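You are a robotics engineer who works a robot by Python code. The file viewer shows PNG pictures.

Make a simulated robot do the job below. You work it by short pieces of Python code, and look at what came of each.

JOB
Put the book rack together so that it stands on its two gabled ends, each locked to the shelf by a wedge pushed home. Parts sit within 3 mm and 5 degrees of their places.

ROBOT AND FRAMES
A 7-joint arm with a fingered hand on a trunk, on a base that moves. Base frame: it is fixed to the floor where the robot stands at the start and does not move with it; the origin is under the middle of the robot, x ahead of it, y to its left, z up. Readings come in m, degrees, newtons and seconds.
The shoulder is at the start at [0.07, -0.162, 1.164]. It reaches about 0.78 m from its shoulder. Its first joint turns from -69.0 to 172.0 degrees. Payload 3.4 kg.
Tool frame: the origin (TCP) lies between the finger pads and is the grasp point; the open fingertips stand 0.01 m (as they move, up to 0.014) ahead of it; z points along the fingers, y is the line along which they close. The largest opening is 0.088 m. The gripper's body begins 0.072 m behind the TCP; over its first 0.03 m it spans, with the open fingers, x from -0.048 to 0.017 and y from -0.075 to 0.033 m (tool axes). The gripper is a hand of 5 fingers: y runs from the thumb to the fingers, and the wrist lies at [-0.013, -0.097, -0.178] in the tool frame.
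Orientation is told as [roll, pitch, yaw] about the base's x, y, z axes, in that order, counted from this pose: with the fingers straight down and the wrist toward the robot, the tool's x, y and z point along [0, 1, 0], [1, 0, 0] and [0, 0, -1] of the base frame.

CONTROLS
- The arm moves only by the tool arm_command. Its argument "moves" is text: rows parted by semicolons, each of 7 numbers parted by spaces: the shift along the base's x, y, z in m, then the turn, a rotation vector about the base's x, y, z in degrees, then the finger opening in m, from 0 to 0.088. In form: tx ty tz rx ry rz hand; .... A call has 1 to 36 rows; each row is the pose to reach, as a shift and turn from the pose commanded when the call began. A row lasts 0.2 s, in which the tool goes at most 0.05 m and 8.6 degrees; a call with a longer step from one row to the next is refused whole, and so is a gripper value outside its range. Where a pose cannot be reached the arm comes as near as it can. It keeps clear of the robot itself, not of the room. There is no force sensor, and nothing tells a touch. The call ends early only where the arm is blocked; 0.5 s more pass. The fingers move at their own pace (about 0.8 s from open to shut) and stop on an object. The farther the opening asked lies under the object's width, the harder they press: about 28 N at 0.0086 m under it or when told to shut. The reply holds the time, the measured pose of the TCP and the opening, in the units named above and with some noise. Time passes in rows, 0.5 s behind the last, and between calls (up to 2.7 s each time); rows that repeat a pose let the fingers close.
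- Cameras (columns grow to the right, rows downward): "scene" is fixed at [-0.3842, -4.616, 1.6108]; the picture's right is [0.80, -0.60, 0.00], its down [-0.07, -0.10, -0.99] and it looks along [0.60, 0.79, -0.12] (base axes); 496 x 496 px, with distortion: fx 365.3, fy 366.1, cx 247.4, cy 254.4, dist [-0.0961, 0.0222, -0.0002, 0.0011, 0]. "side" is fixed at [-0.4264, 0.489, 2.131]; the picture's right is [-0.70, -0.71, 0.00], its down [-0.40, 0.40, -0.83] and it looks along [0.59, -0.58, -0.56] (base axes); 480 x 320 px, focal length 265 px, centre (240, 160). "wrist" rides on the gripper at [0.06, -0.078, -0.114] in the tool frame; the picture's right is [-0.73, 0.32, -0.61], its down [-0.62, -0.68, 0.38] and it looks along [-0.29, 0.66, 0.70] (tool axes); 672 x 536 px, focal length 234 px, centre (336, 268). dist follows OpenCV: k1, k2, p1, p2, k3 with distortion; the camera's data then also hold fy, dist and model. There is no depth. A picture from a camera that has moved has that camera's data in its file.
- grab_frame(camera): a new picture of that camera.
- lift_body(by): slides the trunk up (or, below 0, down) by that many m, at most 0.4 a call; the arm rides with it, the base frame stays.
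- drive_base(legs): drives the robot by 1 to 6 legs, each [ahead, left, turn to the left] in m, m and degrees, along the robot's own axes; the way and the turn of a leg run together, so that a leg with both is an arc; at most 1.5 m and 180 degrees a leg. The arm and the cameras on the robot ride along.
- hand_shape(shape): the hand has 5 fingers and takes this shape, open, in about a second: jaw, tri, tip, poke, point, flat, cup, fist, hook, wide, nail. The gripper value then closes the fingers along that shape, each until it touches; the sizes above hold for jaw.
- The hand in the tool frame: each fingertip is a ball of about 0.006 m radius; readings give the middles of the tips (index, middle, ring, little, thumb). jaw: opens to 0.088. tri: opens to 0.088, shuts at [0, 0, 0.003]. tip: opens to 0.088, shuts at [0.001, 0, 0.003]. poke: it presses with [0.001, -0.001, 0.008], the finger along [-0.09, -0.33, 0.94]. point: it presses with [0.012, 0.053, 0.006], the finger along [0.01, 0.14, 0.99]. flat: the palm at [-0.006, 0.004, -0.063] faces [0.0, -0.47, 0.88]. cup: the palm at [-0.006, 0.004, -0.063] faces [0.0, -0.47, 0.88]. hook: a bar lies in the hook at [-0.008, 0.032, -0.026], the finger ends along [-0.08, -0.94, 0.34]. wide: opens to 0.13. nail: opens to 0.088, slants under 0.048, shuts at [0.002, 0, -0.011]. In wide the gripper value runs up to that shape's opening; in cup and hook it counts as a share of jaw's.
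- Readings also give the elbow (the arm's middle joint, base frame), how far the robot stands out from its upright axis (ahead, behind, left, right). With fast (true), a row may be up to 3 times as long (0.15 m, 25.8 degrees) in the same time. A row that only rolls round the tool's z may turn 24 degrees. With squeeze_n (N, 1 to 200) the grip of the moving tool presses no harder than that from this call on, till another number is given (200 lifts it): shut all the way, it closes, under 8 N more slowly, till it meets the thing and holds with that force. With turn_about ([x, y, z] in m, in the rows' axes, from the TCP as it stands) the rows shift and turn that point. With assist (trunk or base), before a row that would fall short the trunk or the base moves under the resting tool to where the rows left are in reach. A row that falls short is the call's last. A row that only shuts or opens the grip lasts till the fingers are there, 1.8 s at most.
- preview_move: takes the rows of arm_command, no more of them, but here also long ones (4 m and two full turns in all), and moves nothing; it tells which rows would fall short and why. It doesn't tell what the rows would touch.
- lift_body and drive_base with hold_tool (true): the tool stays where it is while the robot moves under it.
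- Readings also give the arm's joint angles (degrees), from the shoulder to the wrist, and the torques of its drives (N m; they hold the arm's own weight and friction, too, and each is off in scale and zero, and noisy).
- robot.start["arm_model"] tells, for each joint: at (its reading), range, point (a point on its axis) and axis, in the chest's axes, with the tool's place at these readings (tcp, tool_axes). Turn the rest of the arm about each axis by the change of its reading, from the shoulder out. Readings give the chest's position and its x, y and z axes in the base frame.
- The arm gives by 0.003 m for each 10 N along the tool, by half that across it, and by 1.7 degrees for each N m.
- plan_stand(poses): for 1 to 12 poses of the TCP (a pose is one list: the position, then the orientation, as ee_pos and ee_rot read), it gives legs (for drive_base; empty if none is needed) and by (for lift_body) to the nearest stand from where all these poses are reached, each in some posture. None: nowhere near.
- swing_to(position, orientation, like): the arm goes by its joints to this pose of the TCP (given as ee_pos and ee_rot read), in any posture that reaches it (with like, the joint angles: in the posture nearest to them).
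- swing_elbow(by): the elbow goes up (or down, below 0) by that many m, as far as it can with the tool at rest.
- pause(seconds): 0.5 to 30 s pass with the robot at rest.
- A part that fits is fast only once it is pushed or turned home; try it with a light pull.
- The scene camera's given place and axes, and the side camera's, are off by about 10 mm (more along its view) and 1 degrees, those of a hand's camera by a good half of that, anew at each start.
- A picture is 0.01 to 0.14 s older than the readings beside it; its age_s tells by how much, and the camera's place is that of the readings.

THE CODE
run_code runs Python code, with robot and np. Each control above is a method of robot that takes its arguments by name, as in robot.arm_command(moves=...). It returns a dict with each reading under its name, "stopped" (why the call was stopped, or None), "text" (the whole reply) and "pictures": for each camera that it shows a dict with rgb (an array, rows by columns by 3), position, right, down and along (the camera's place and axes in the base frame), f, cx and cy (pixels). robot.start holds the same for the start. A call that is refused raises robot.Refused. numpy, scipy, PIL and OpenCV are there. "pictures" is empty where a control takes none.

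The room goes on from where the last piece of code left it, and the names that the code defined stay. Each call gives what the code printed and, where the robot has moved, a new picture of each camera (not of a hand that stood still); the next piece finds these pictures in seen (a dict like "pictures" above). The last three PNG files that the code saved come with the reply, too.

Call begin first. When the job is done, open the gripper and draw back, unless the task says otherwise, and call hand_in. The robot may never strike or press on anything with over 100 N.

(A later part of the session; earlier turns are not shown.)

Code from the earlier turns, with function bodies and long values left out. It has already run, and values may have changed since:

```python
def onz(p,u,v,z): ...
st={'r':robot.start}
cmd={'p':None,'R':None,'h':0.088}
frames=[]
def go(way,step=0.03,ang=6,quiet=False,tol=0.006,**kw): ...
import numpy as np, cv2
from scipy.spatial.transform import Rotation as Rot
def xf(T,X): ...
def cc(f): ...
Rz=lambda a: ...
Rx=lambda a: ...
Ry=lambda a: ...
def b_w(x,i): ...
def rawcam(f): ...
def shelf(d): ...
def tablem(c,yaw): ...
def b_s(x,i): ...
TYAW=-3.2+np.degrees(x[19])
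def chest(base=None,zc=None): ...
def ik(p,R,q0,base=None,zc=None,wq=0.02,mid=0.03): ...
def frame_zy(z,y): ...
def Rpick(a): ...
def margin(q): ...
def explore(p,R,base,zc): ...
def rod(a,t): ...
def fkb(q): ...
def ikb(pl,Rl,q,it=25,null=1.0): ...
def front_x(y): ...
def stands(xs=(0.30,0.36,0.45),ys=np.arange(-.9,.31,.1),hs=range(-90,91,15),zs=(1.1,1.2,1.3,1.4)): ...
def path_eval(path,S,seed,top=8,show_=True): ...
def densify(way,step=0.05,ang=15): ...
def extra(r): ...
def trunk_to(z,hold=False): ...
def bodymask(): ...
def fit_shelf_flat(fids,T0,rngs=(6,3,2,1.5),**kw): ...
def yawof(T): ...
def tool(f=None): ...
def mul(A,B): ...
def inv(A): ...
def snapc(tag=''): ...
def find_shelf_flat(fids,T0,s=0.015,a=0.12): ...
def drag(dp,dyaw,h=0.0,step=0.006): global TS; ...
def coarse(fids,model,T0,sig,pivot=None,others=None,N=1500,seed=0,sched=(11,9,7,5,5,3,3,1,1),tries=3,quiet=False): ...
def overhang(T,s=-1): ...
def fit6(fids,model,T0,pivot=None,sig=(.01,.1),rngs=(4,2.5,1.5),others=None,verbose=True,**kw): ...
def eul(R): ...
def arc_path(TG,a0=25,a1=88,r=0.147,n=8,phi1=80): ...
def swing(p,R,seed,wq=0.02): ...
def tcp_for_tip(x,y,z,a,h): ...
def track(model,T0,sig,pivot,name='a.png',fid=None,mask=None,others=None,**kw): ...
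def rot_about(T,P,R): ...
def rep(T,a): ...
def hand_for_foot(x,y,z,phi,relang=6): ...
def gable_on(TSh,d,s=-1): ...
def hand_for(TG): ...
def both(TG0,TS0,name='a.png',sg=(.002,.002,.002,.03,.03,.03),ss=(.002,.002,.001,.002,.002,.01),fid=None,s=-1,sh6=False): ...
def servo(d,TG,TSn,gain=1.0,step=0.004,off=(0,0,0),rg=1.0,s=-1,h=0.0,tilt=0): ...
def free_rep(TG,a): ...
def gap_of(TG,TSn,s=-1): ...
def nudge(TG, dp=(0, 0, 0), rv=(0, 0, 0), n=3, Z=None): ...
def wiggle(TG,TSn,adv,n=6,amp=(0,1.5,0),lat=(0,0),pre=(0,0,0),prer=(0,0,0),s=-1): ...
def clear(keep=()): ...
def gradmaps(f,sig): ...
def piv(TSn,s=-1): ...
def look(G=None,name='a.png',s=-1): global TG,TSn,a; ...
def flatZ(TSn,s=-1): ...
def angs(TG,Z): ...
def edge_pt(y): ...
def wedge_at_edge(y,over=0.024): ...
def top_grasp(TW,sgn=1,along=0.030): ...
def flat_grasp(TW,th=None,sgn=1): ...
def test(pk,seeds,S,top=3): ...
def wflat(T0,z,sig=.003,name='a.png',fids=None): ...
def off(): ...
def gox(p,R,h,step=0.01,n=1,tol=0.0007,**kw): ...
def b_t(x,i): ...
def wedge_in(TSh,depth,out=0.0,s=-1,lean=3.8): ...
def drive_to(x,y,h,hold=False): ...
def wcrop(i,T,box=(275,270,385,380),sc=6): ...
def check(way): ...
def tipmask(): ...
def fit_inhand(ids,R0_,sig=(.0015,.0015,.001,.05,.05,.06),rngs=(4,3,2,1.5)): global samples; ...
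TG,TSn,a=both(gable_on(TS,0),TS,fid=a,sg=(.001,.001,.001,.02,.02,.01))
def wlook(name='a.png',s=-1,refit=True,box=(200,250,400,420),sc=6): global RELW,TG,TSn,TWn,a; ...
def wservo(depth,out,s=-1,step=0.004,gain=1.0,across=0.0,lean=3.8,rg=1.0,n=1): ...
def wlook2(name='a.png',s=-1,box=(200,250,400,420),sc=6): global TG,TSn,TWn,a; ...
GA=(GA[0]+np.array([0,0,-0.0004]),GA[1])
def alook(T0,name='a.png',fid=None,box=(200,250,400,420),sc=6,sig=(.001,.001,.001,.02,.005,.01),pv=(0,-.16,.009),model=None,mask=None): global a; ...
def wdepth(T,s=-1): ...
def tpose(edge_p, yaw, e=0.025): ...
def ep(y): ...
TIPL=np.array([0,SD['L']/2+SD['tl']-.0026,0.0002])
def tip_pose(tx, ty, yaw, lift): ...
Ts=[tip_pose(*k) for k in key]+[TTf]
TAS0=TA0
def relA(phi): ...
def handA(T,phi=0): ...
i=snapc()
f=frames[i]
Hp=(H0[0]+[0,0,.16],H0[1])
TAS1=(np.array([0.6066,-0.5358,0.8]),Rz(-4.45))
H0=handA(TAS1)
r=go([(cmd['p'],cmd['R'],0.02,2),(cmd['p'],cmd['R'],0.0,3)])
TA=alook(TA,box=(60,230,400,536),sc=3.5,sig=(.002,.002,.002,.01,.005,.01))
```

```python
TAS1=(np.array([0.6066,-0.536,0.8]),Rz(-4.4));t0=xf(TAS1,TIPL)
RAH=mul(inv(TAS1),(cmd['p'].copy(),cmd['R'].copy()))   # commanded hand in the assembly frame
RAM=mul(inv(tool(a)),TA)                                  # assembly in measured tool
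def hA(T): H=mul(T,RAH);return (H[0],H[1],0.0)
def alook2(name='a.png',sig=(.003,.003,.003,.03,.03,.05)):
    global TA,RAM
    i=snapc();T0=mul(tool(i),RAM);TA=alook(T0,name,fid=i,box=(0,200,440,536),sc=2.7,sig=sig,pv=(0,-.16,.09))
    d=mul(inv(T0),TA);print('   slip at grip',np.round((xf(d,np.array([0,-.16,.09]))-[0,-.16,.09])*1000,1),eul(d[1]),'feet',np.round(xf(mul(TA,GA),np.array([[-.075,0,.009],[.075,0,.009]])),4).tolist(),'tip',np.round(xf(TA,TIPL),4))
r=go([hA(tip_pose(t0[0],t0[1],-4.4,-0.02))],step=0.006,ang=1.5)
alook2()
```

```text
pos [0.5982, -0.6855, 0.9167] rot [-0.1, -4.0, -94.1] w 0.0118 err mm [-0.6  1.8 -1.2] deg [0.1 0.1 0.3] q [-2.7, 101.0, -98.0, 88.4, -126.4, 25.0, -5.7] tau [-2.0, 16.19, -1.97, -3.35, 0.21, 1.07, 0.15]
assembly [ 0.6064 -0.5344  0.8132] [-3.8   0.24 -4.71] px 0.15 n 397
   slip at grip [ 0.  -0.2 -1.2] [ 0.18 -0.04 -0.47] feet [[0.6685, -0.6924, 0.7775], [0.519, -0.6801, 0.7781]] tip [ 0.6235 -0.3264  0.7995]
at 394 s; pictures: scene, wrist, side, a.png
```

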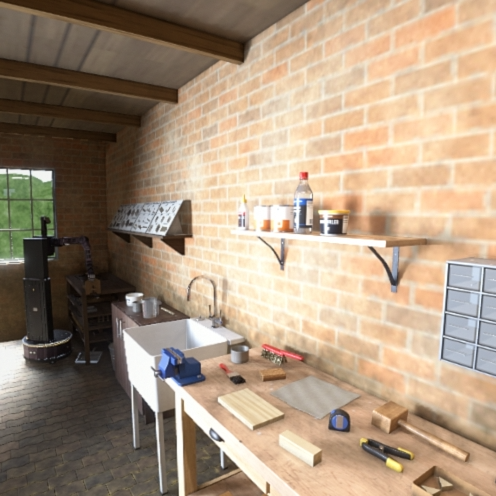

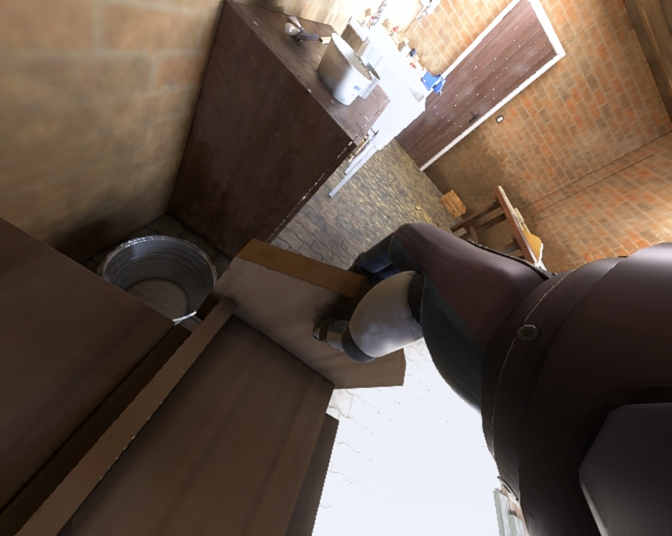

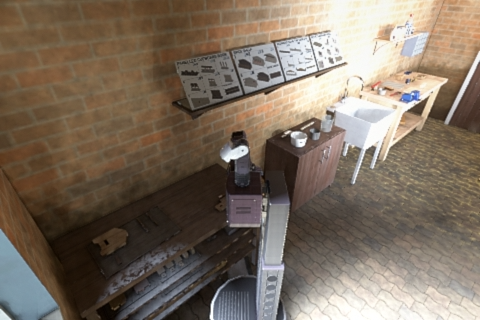

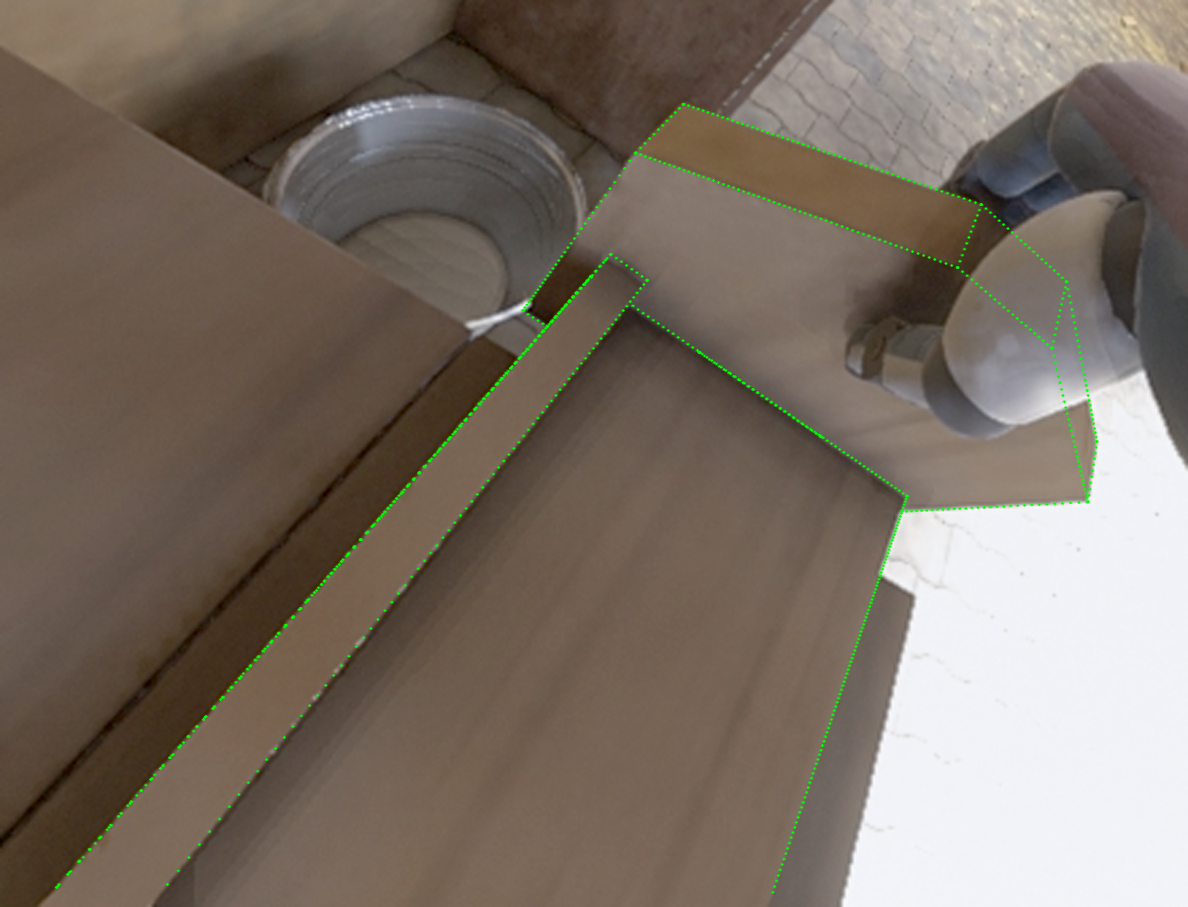

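```python
LF=0.016
r=go([hA(tip_pose(t0[0],t0[1],-4.4,LF))],step=0.008,ang=1.5)
alook2(None)
r=go([hA(tip_pose(0.619,-0.380,-4.4,LF))],step=0.012)
alook2(None)
r=go([hA(tip_pose(0.619,-0.380,y_,LF)) for y_ in (0,5,10,15)],step=0.012,ang=2.5)
alook2()
```

```text
pos [0.5992, -0.6729, 0.9531] rot [-0.2, -9.7, -94.2] w 0.0117 err mm [-0.7  0.7 -0.6] deg [0.2 0.2 0.2] q [-2.5, 106.9, -93.7, 97.7, -127.4, 36.4, -5.1] tau [-1.77, 16.07, -1.45, -2.8, 0.12, 1.23, 0.16]
assembly [ 0.6076 -0.5325  0.834 ] [-9.53  0.08 -4.7 ] px 0.19 n 398
   slip at grip [ 0.3 -0.2 -1.5] [ 0.24 -0.28 -0.32] feet [[0.6696, -0.6934, 0.8139], [0.5201, -0.6811, 0.8141]] tip [ 0.6244 -0.3269  0.7996]
pos [0.5957, -0.7275, 0.9519] rot [0.0, -10.1, -94.3] w 0.0117 err mm [-0.5 -1.4 -1.8] deg [-0.3  0.   0.1] q [-4.6, 103.4, -100.4, 86.9, -125.8, 25.4, -6.1] tau [-2.33, 17.76, -2.86, -3.33, 0.01, 1.55, 0.19]
assembly [ 0.6081 -0.5862  0.8336] [-9.32 -0.24 -6.42] px 0.17 n 249
   slip at grip [ 0.  -0.1 -1.6] [ 0.75 -0.18 -2.03] feet [[0.6653, -0.7488, 0.8133], [0.5163, -0.732, 0.8127]] tip [ 0.6313 -0.3811  0.7999]
pos [0.7115, -0.7138, 0.9512] rot [-0.1, -9.8, -75.1] w 0.0117 err mm [-1.   0.2 -2.5] deg [ 0.   0.1 -0.1] q [-4.6, 100.2, -89.4, 72.0, -124.7, 22.9, -28.4] tau [-1.08, 18.72, -0.65, -5.14, -0.14, 0.96, 0.08]
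assembly [ 0.6787 -0.5773  0.8333] [-9.29 -0.18 12.05] px 0.15 n 252
   slip at grip [-0.3 -0.2 -1.5] [ 0.43 -0.02 -2.71] feet [[0.7845, -0.7134, 0.8129], [0.6378, -0.7447, 0.8124]] tip [ 0.6357 -0.3754  0.7997]
at 400 s; pictures: scene, wrist, side, a.png
```

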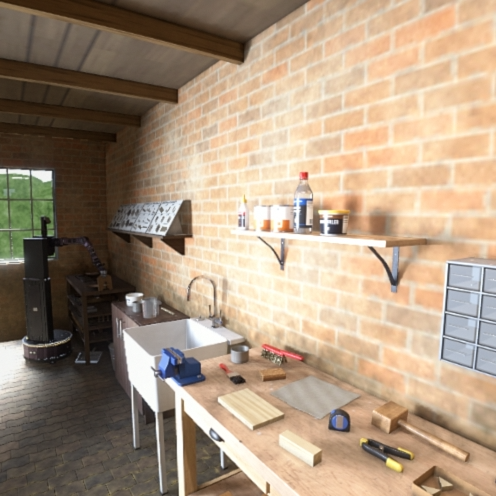

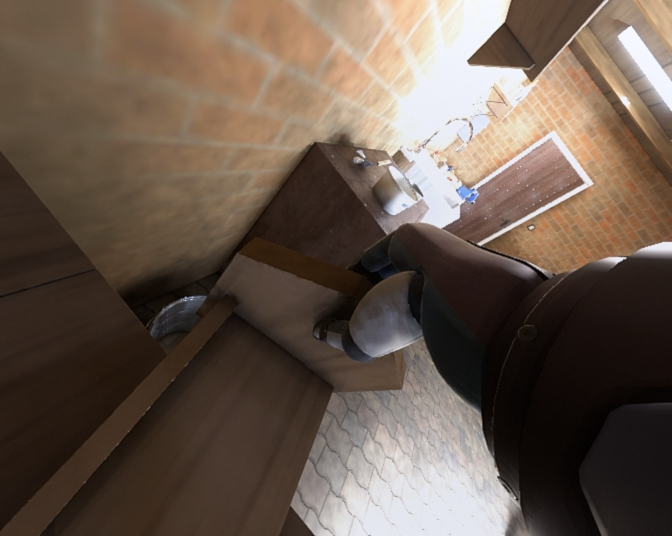

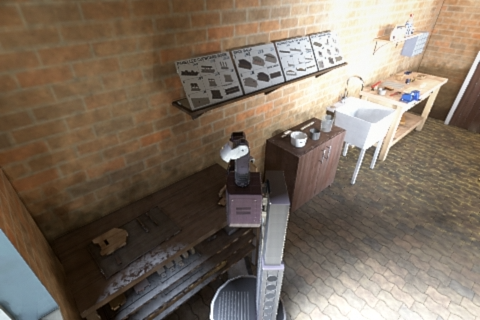

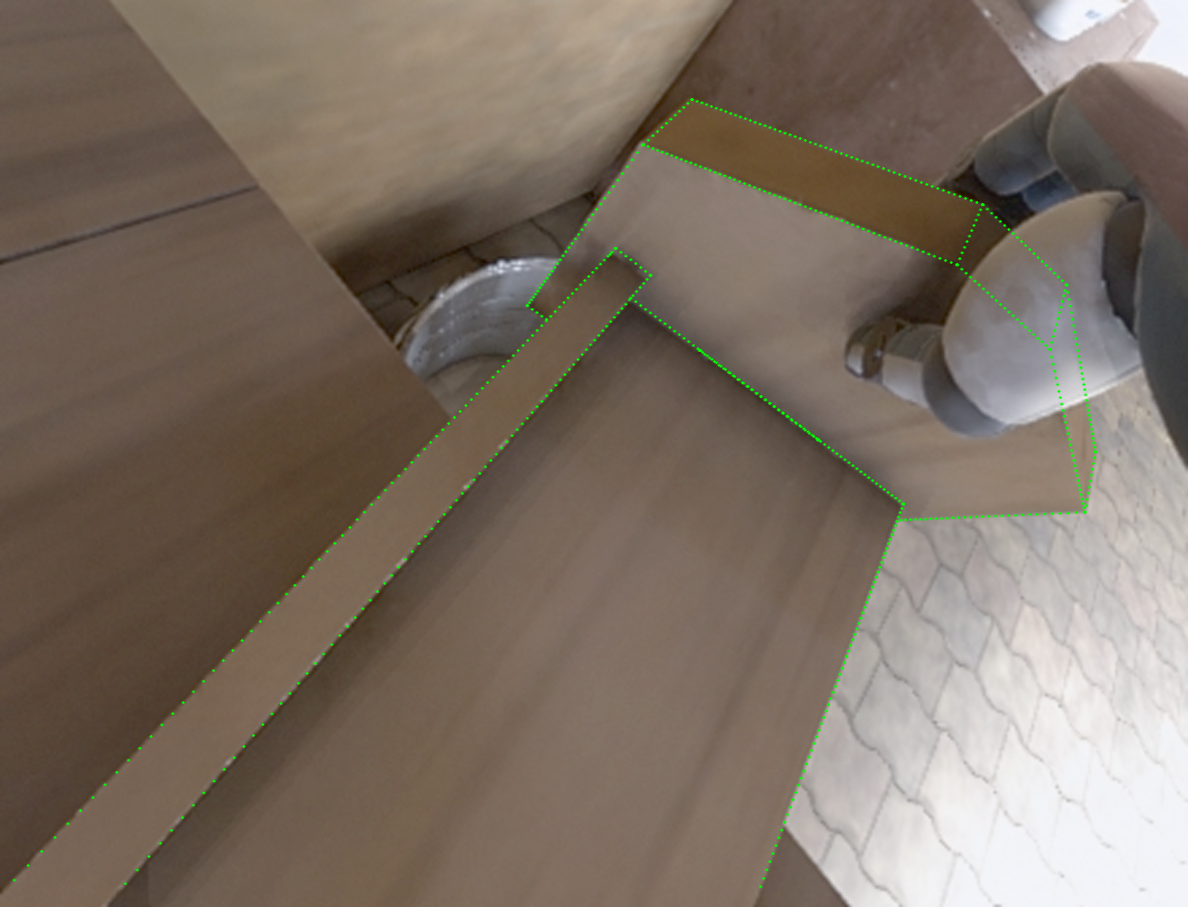

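```python
r=go([hA(tip_pose(0.619,-0.376,y_,LF)) for y_ in (20,25,30,35,40,45)],step=0.012,ang=2.5)
alook2();print(st['r']['elbow'])
```

```text
pos [0.8691, -0.6165, 0.9521] rot [-0.2, -10.1, -44.9] w 0.0123 err mm [ 2.1  2.  -1.6] deg [-0.3 -0.   0.1] q [3.6, 90.8, -66.4, 53.6, -124.7, 22.7, -73.4] tau [2.22, 19.54, 2.42, -5.84, -0.38, 0.33, 0.07]
assembly [ 0.7719 -0.5153  0.8339] [-9.21 -0.14 41.71] px 0.19 n 251
   slip at grip [-0.7  0.4 -1.6] [ 0.82  0.06 -3.13] feet [[0.9311, -0.5812, 0.8132], [0.8191, -0.681, 0.8129]] tip [ 0.6345 -0.3611  0.8006]
[0.5783, -0.4695, 1.2831]
at 404 s; pictures: scene, wrist, side, a.png
```

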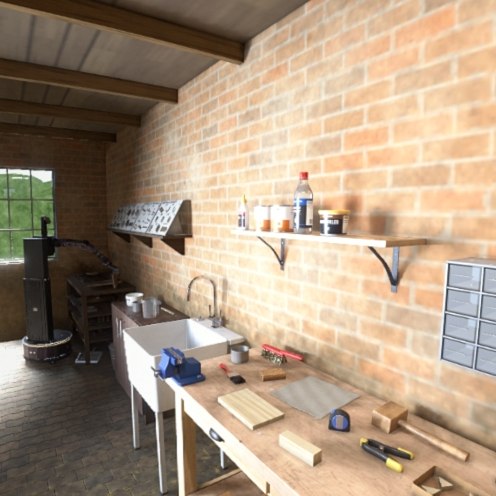

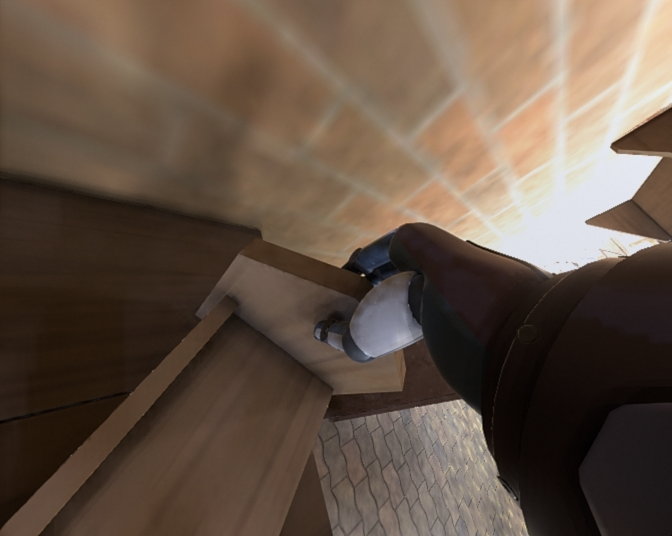

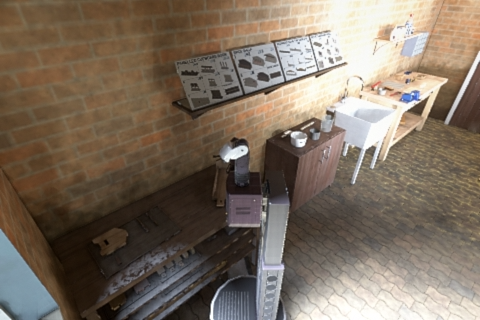

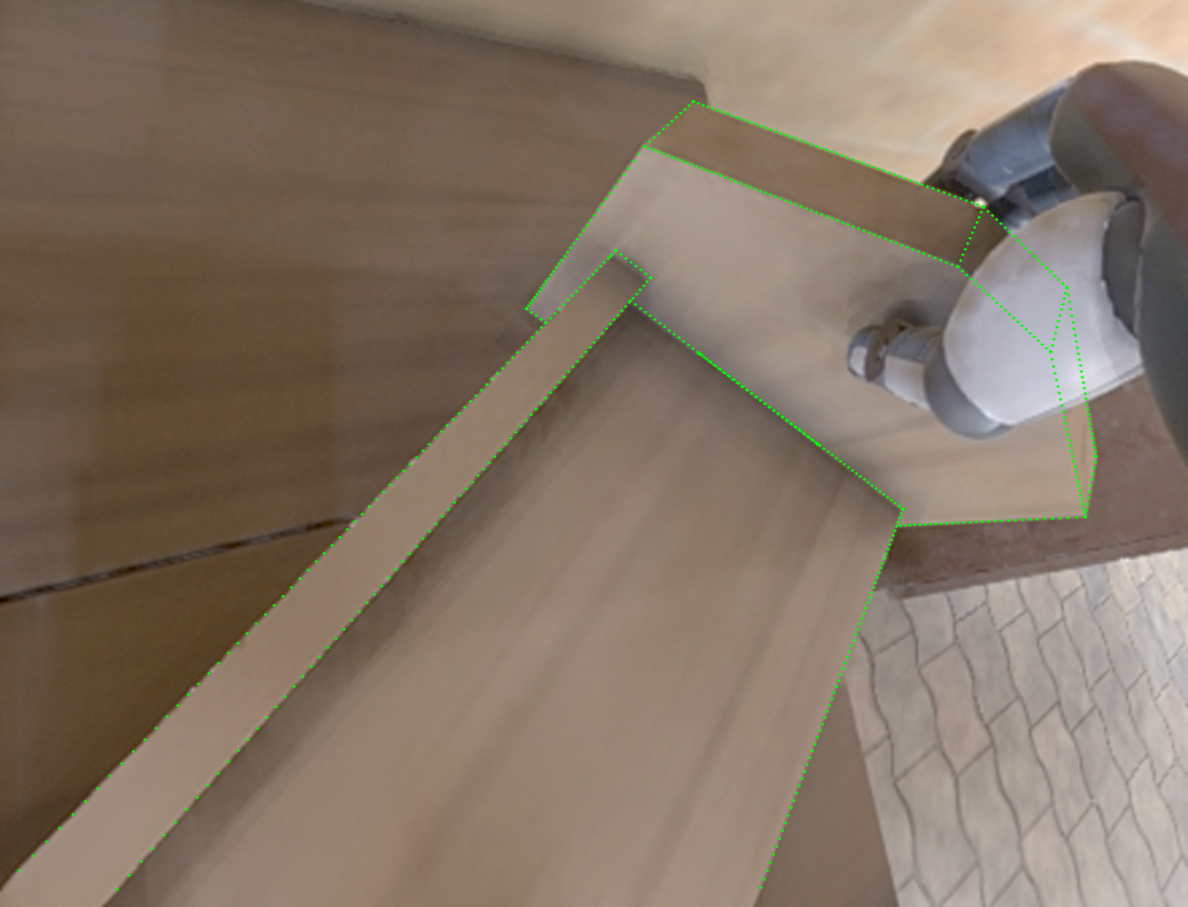

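```python
RAH=mul(inv(tip_pose(0.6345,-0.3611,41.7,0.0135)),(cmd['p'].copy(),cmd['R'].copy()))
way=[hA(tip_pose(*k,0.0135)) for k in [(0.6345,-0.361,48),(0.6345,-0.361,55),(0.624,-0.354,60.5),(0.612,-0.348,66),(0.598,-0.343,71.5),(0.583,-0.340,77)]]
check(way)
r=go(way[:4],step=0.012,ang=2.5)
alook2();print(st['r']['elbow'])
```

```text
[ 0.18 -0.2  44.9   1.3 ] margin 23 elbow z 1.24 [   6.   89.  -67.   50. -120.   22.  -80.] [  22.   85.  -60.   66. -141.   24.  -96.]
[[   6.   89.  -67.   50. -120.   22.  -80.]
 [  12.   86.  -64.   46. -118.   22.  -94.]
 [  19.   82.  -61.   41. -116.   22. -109.]
 [  21.   83.  -62.   47. -122.   22. -106.]
 [  22.   83.  -62.   53. -129.   22. -103.]
 [  23.   84.  -61.   60. -136.   23.  -99.]
 [  22.   85.  -60.   66. -141.   24.  -96.]]
every row is in reach
pos [0.9296, -0.4854, 0.952] rot [-0.2, -10.0, -20.8] w 0.0121 err mm [-0.2  1.6 -1.7] deg [-0.2 -0.1 -0.1] q [15.5, 85.3, -56.4, 57.4, -134.3, 23.6, -96.2] tau [4.91, 17.53, 4.79, -2.54, -0.41, -0.15, 0.19]
assembly [ 0.7995 -0.4304  0.833 ] [-9.06  0.01 65.56] px 0.20 n 253
   slip at grip [ 0.7  0.2 -2.5] [ 0.84  0.26 -3.45] feet [[0.9716, -0.4262, 0.8117], [0.9096, -0.5628, 0.8117]] tip [ 0.6114 -0.3449  0.8002]
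[0.5856, -0.4558, 1.262]
at 408 s; pictures: scene, wrist, side, a.png
```

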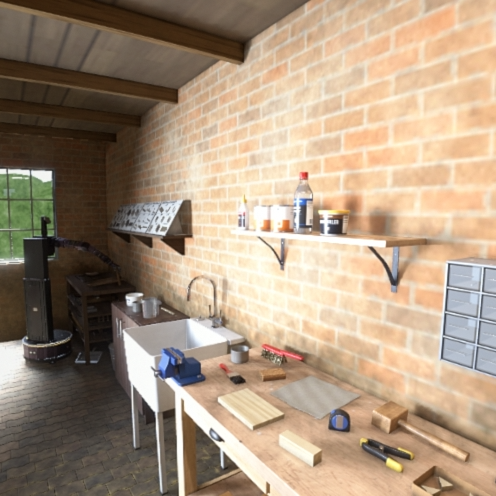

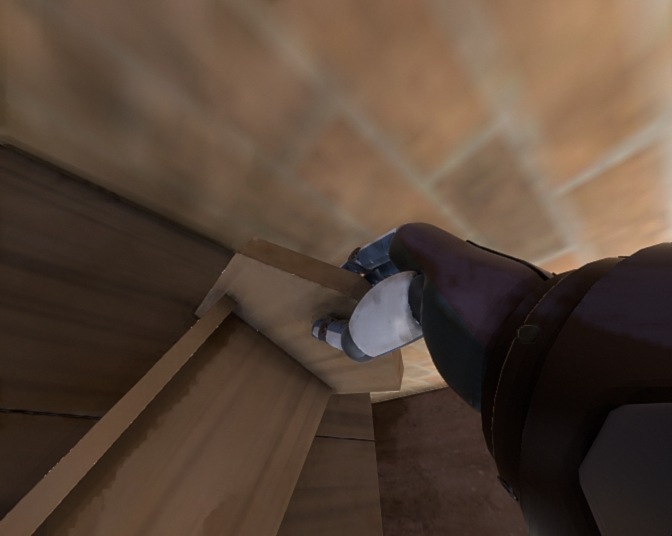

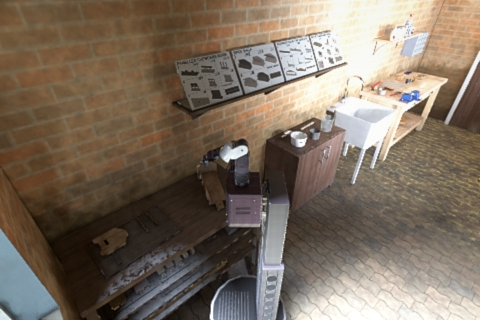

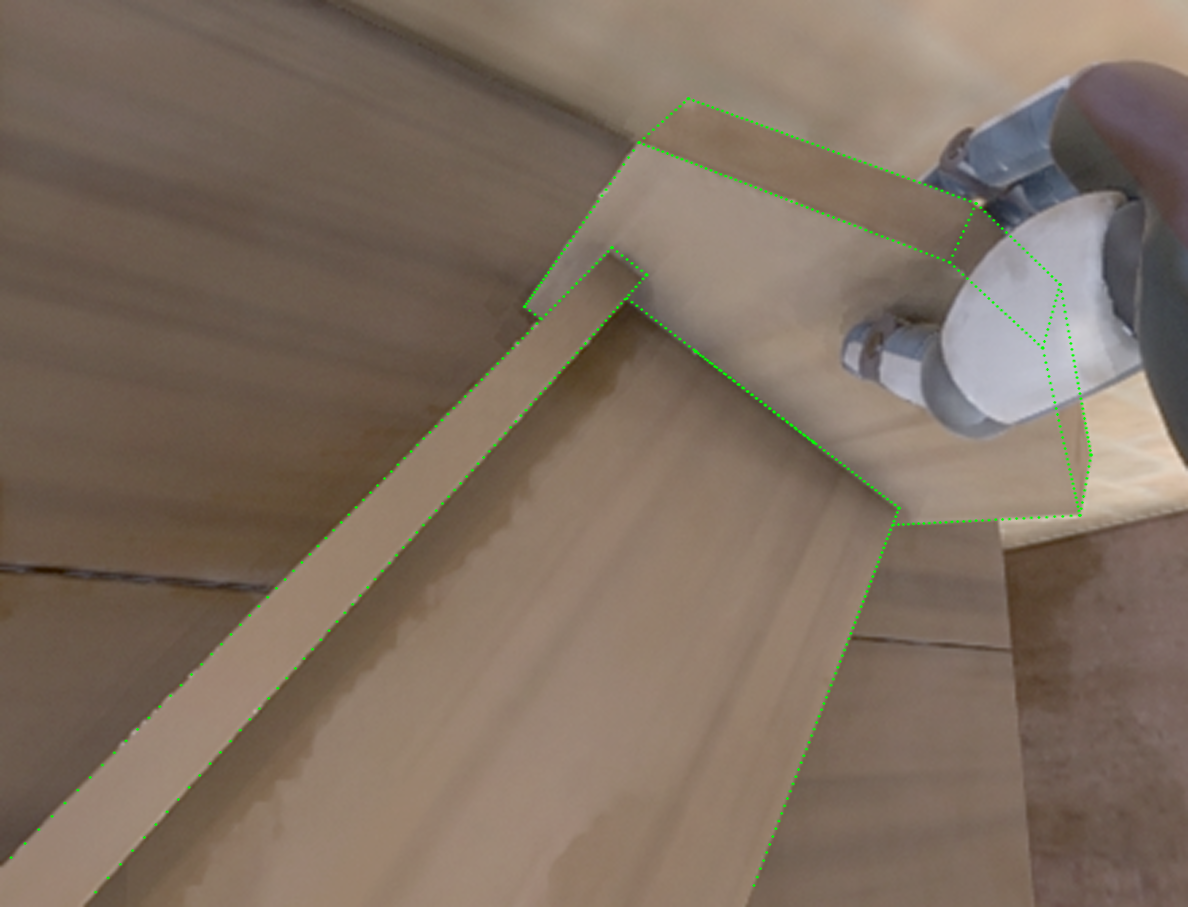

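```python
way=[hA(tip_pose(*k,0.012)) for k in [(0.598,-0.342,71.5),(0.583,-0.339,77),(0.565,-0.337,83),(0.545,-0.337,88)]]
check(way)
r=go(way,step=0.012,ang=2.5)
alook2();print(st['r']['elbow'])
TTf=tpose(ep(-0.34),90+TYAW)
check([hA((TTf[0]+[0,0,.004],TTf[1]))])
```

```text
[ 0.18 -0.2  44.9   1.3 ] margin 11 elbow z 1.25 [  20.   83.  -59.   53. -129.   23. -103.] [  16.   87.  -53.   80. -153.   26.  -90.]
[[  20.   83.  -59.   53. -129.   23. -103.]
 [  21.   84.  -59.   59. -134.   23. -101.]
 [  20.   85.  -58.   66. -140.   24.  -98.]
 [  19.   85.  -56.   73. -146.   25.  -95.]
 [  16.   87.  -53.   80. -153.   26.  -90.]]
every row is in reach
pos [0.8927, -0.3457, 0.9512] rot [-0.1, -9.6, 1.3] w 0.0121 err mm [ 0.3  1.1 -1. ] deg [-0.1  0.   0. ] q [15.0, 88.2, -54.0, 82.7, -155.6, 27.7, -86.6] tau [7.07, 16.05, 6.86, -1.59, -0.69, 0.05, 0.12]
assembly [ 0.751  -0.3379  0.833 ] [-8.84 -0.32 85.76] px 0.15 n 254
   slip at grip [ 0.3  0.5 -2.6] [ 0.69  0.27 -5.38] feet [[0.911, -0.2744, 0.8116], [0.8999, -0.424, 0.8107]] tip [ 0.5448 -0.3224  0.8011]
[0.5823, -0.4593, 1.2734]
[ 0.18 -0.2  44.9   1.3 ] margin -99 elbow z 1.27 [   8.   87.  -45.   80. -152.   27.  -92.] [   8.   93.  -55.   92. -164.   31.  -68.]
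[[   8.   87.  -45.   80. -152.   27.  -92.]
 [   8.   93.  -55.   92. -164.   31.  -68.]]
every row is in reach
at 413 s; pictures: scene, wrist, side, a.png
```

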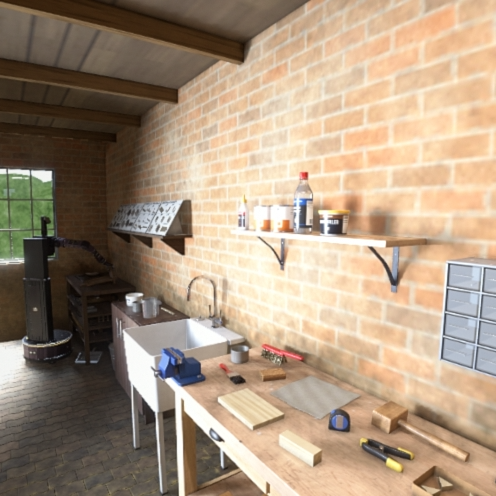

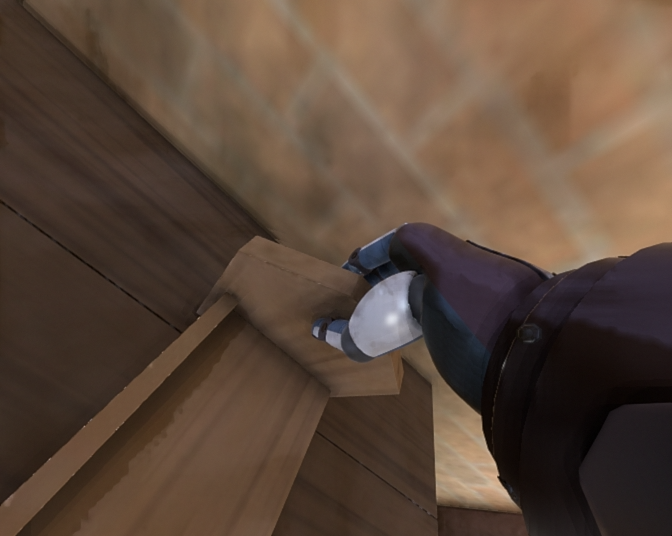

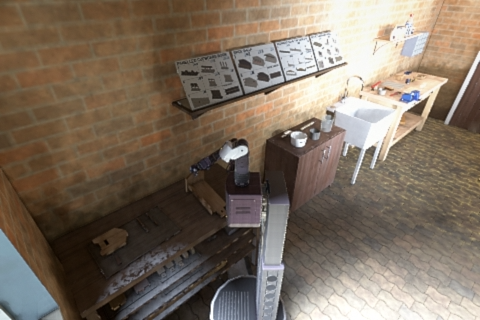

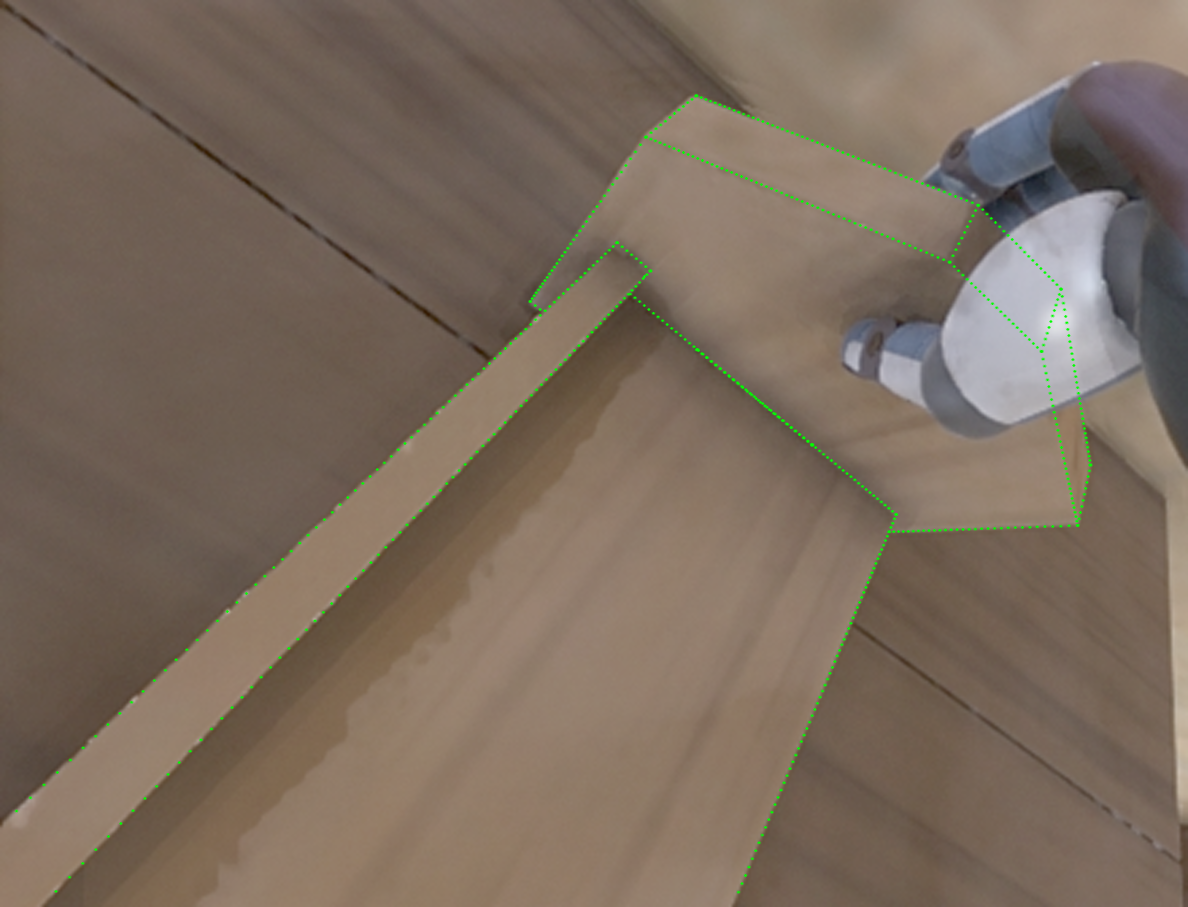

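```python
RAM=mul(inv(tool(a)),TA)
RAH=mul(inv(tip_pose(0.5448,-0.3224,85.76,0.0112)),(cmd['p'].copy(),cmd['R'].copy()))
r=go([hA(tip_pose(0.5448,-0.3224,87.5,0.008))],step=0.005,ang=1)
b=st['r']['robot x, y, heading'];drive_to(b[0]-0.07,b[1]+0.001,b[2]);print(cmd['h'])
alook2()
```

```text
pos [0.8949, -0.337, 0.9486] rot [-0.1, -9.4, 3.0] w 0.0117 err mm [ 0.6 -0.7 -0.5] deg [-0.2 -0.3 -0. ] q [16.0, 86.7, -53.6, 81.6, -154.1, 27.1, -90.5] tau [6.76, 15.9, 6.93, -1.27, -0.66, -0.05, 0.13]
t 415.4 pos [0.8234, -0.334, 0.9498] rot [-0.1, -9.4, 3.0] w 0.0117 stopped None 
  q [16.1, 86.7, -53.5, 81.7, -153.6, 27.2, -91.0] tau [6.07, 14.54, 6.07, -1.2, -0.37, -0.18, 0.09] elbow [0.5167, -0.4587, 1.2684] base [0.1152, -0.1966, 45.1]
0.0
assembly [ 0.6827 -0.334   0.8289] [-9.13 -0.02 88.3 ] px 0.15 n 255
   slip at grip [-0.4  0.3 -0.3] [-0.55  0.16  0.85] feet [[0.8399, -0.2637, 0.8078], [0.8355, -0.4136, 0.8078]] tip [ 0.4763 -0.3279  0.7959]
at 416 s; pictures: scene, wrist, side, a.png
```

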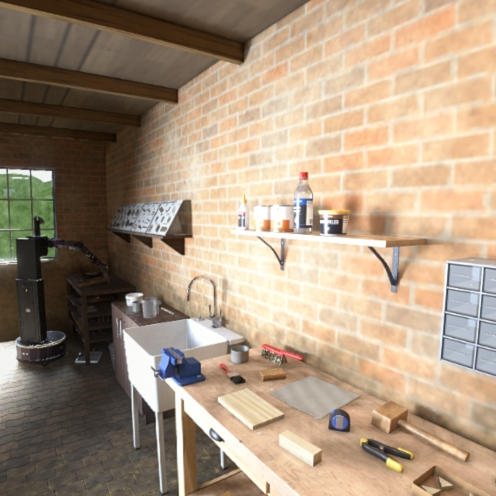

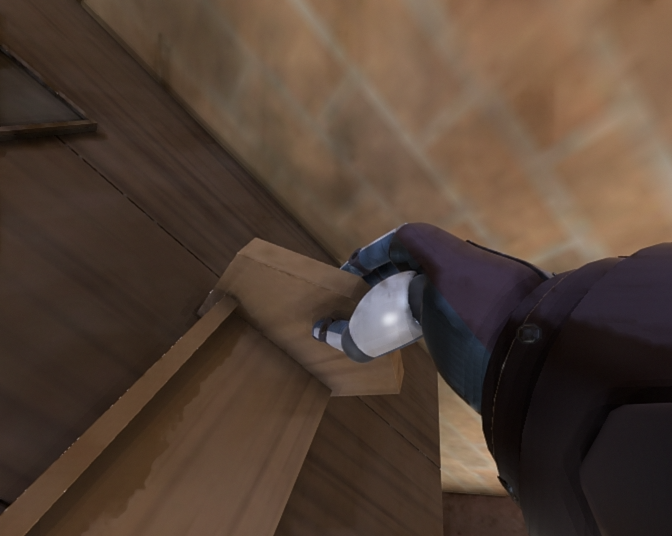

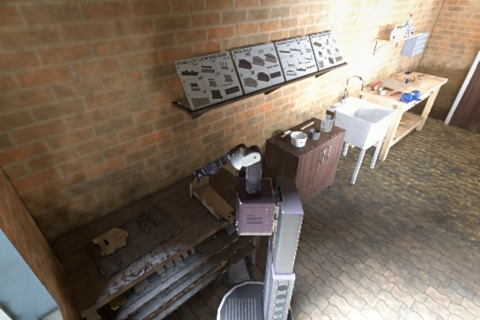

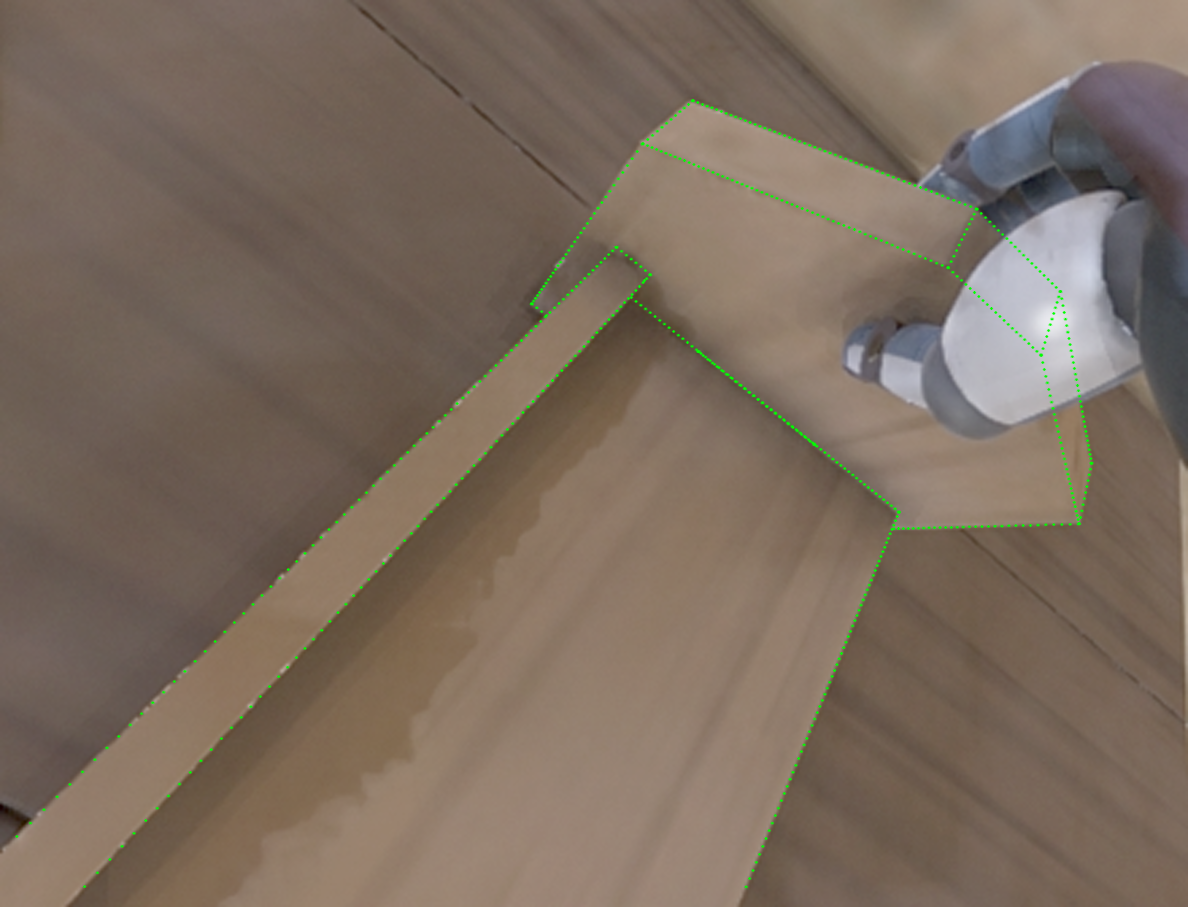

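```python
b=st['r']['robot x, y, heading'];drive_to(b[0]-0.059,b[1]+0.001,b[2])
alook2()
def overF(T): return [float(np.round(((ep(P_[1])-P_)[0])*1000,1)) for P_ in xf(T,np.array([[-.075,.15,0],[.075,.15,0]]))]
print('shoulder overhang',overF(TA))
```

```text
t 417.2 pos [0.7677, -0.335, 0.948] rot [-0.1, -9.3, 3.0] w 0.0117 stopped None 
  q [16.2, 86.6, -53.5, 81.4, -153.3, 27.1, -91.4] tau [6.58, 15.21, 6.58, -1.27, -0.62, -0.06, 0.15] elbow [0.4584, -0.4558, 1.2708] base [0.0572, -0.1921, 45.1]
assembly [ 0.6281 -0.3313  0.8252] [-10.21  -0.26  87.74] px 0.20 n 269
   slip at grip [ 1.  -0.4 -1.2] [-1.71 -0.03  0.27] feet [[0.7863, -0.2624, 0.8074], [0.7804, -0.4123, 0.8067]] tip [ 0.4224 -0.323   0.7883]
shoulder overhang [20.6, 23.1]
at 417 s; pictures: scene, wrist, side, a.png
```

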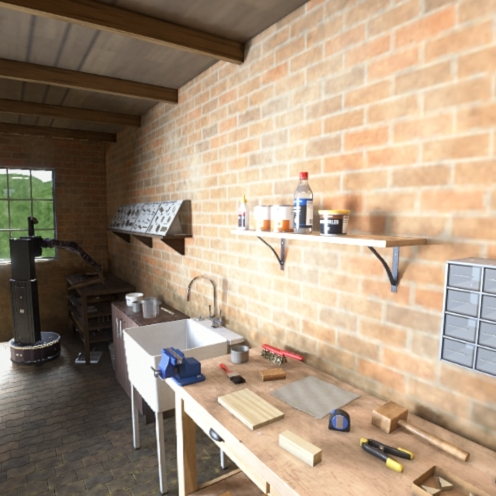

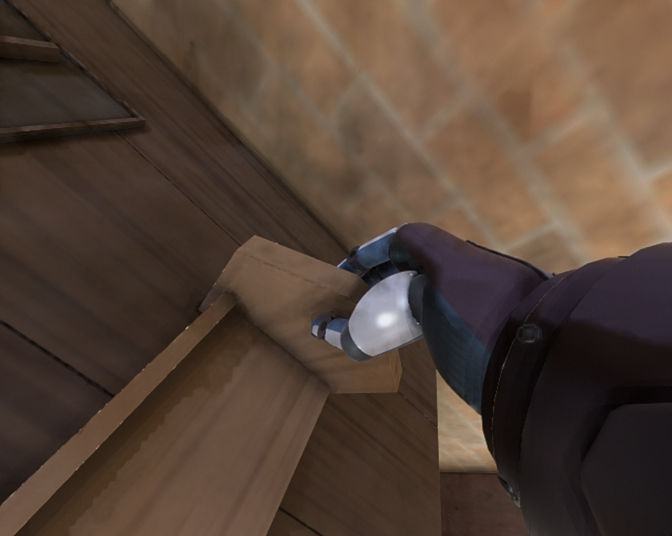

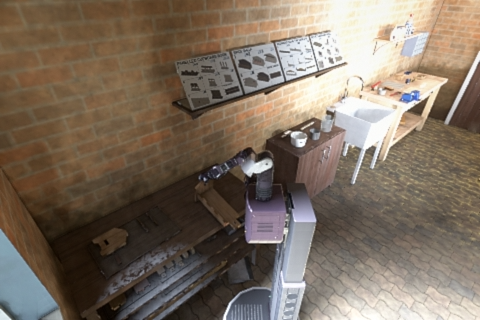

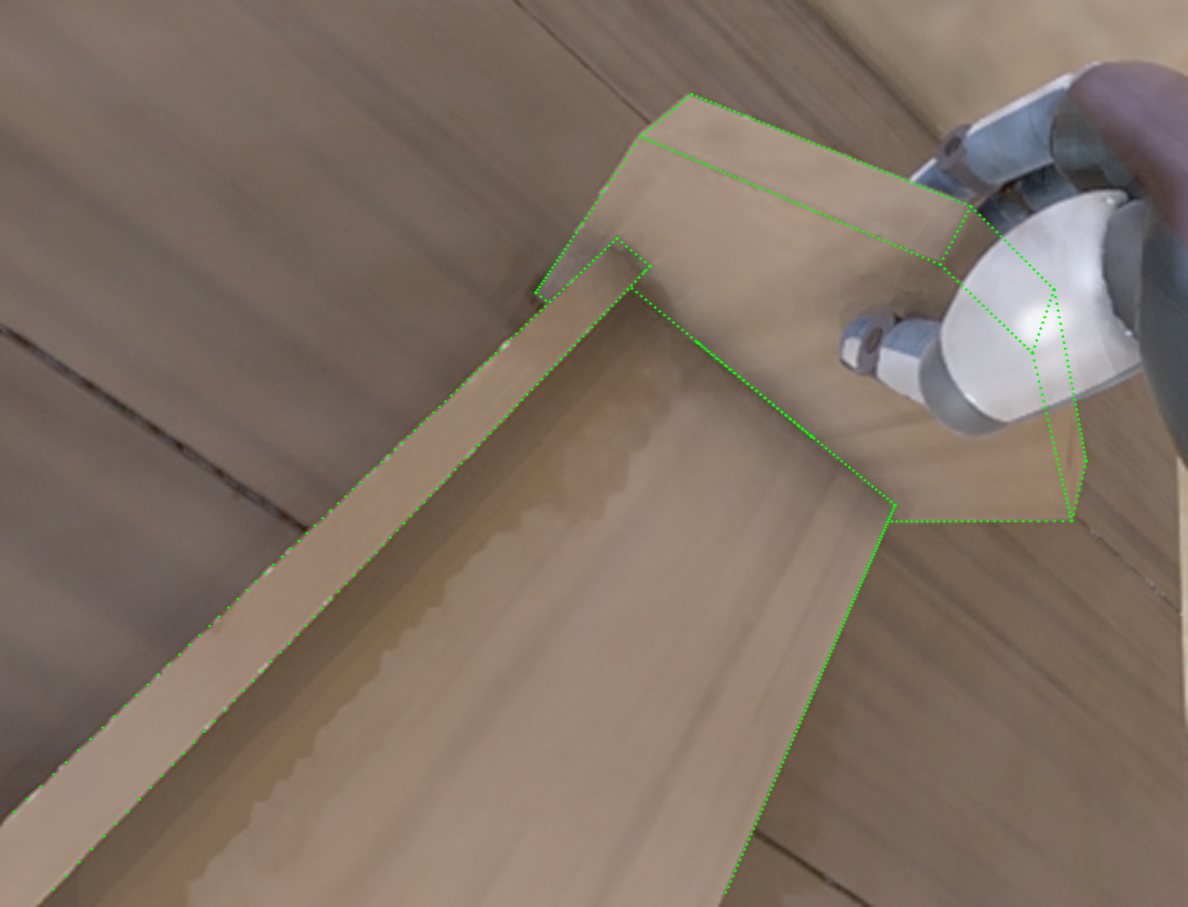

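```python
p,R=cmd['p'].copy(),cmd['R'].copy()
H1=(p+np.array([-0.008,-0.001,0]),R)
H2=rot_about(H1,ep(-0.327),Rot.from_rotvec(np.radians(1.0)*np.array([0.056,0.998,0])).as_matrix())
print(H2[0]-H1[0])
r=go([(H1[0],H1[1],0.0)],step=0.002)
r=go([(H2[0]+[0,0,-0.002],H2[1],0.0)],step=0.002)
alook2(None);print('shoulder overhang',overF(TA))
```

```text
[ 0.0025 -0.0001 -0.0045]
pos [0.7568, -0.3344, 0.9496] rot [-0.1, -9.3, 2.9] w 0.0115 err mm [-2.9  1.6  1.6] deg [ 0.   0.  -0.1] q [14.9, 88.0, -53.9, 84.0, -156.5, 27.8, -86.6] tau [5.66, 15.47, 5.87, -0.96, -0.53, -0.05, 0.03]
pos [0.7606, -0.3354, 0.9421] rot [0.0, -8.7, 3.2] w 0.0124 err mm [-1.6  0.7  0.6] deg [ 0.  -0.4  0.2] q [15.4, 86.4, -53.8, 81.5, -153.9, 26.7, -90.5] tau [7.03, 14.96, 6.46, -0.81, -0.54, -0.01, 0.09]
assembly [ 0.6204 -0.3334  0.8212] [-9.31 -0.26 87.62] px 0.21 n 253
   slip at grip [-0.3 -0.2 -1.4] [-1.37  0.06 -0.02] feet [[0.7785, -0.2648, 0.8009], [0.7723, -0.4147, 0.8003]] tip [ 0.4142 -0.3247  0.7875]
shoulder overhang [28.7, 30.9]
at 420 s; pictures: scene, wrist, side
```

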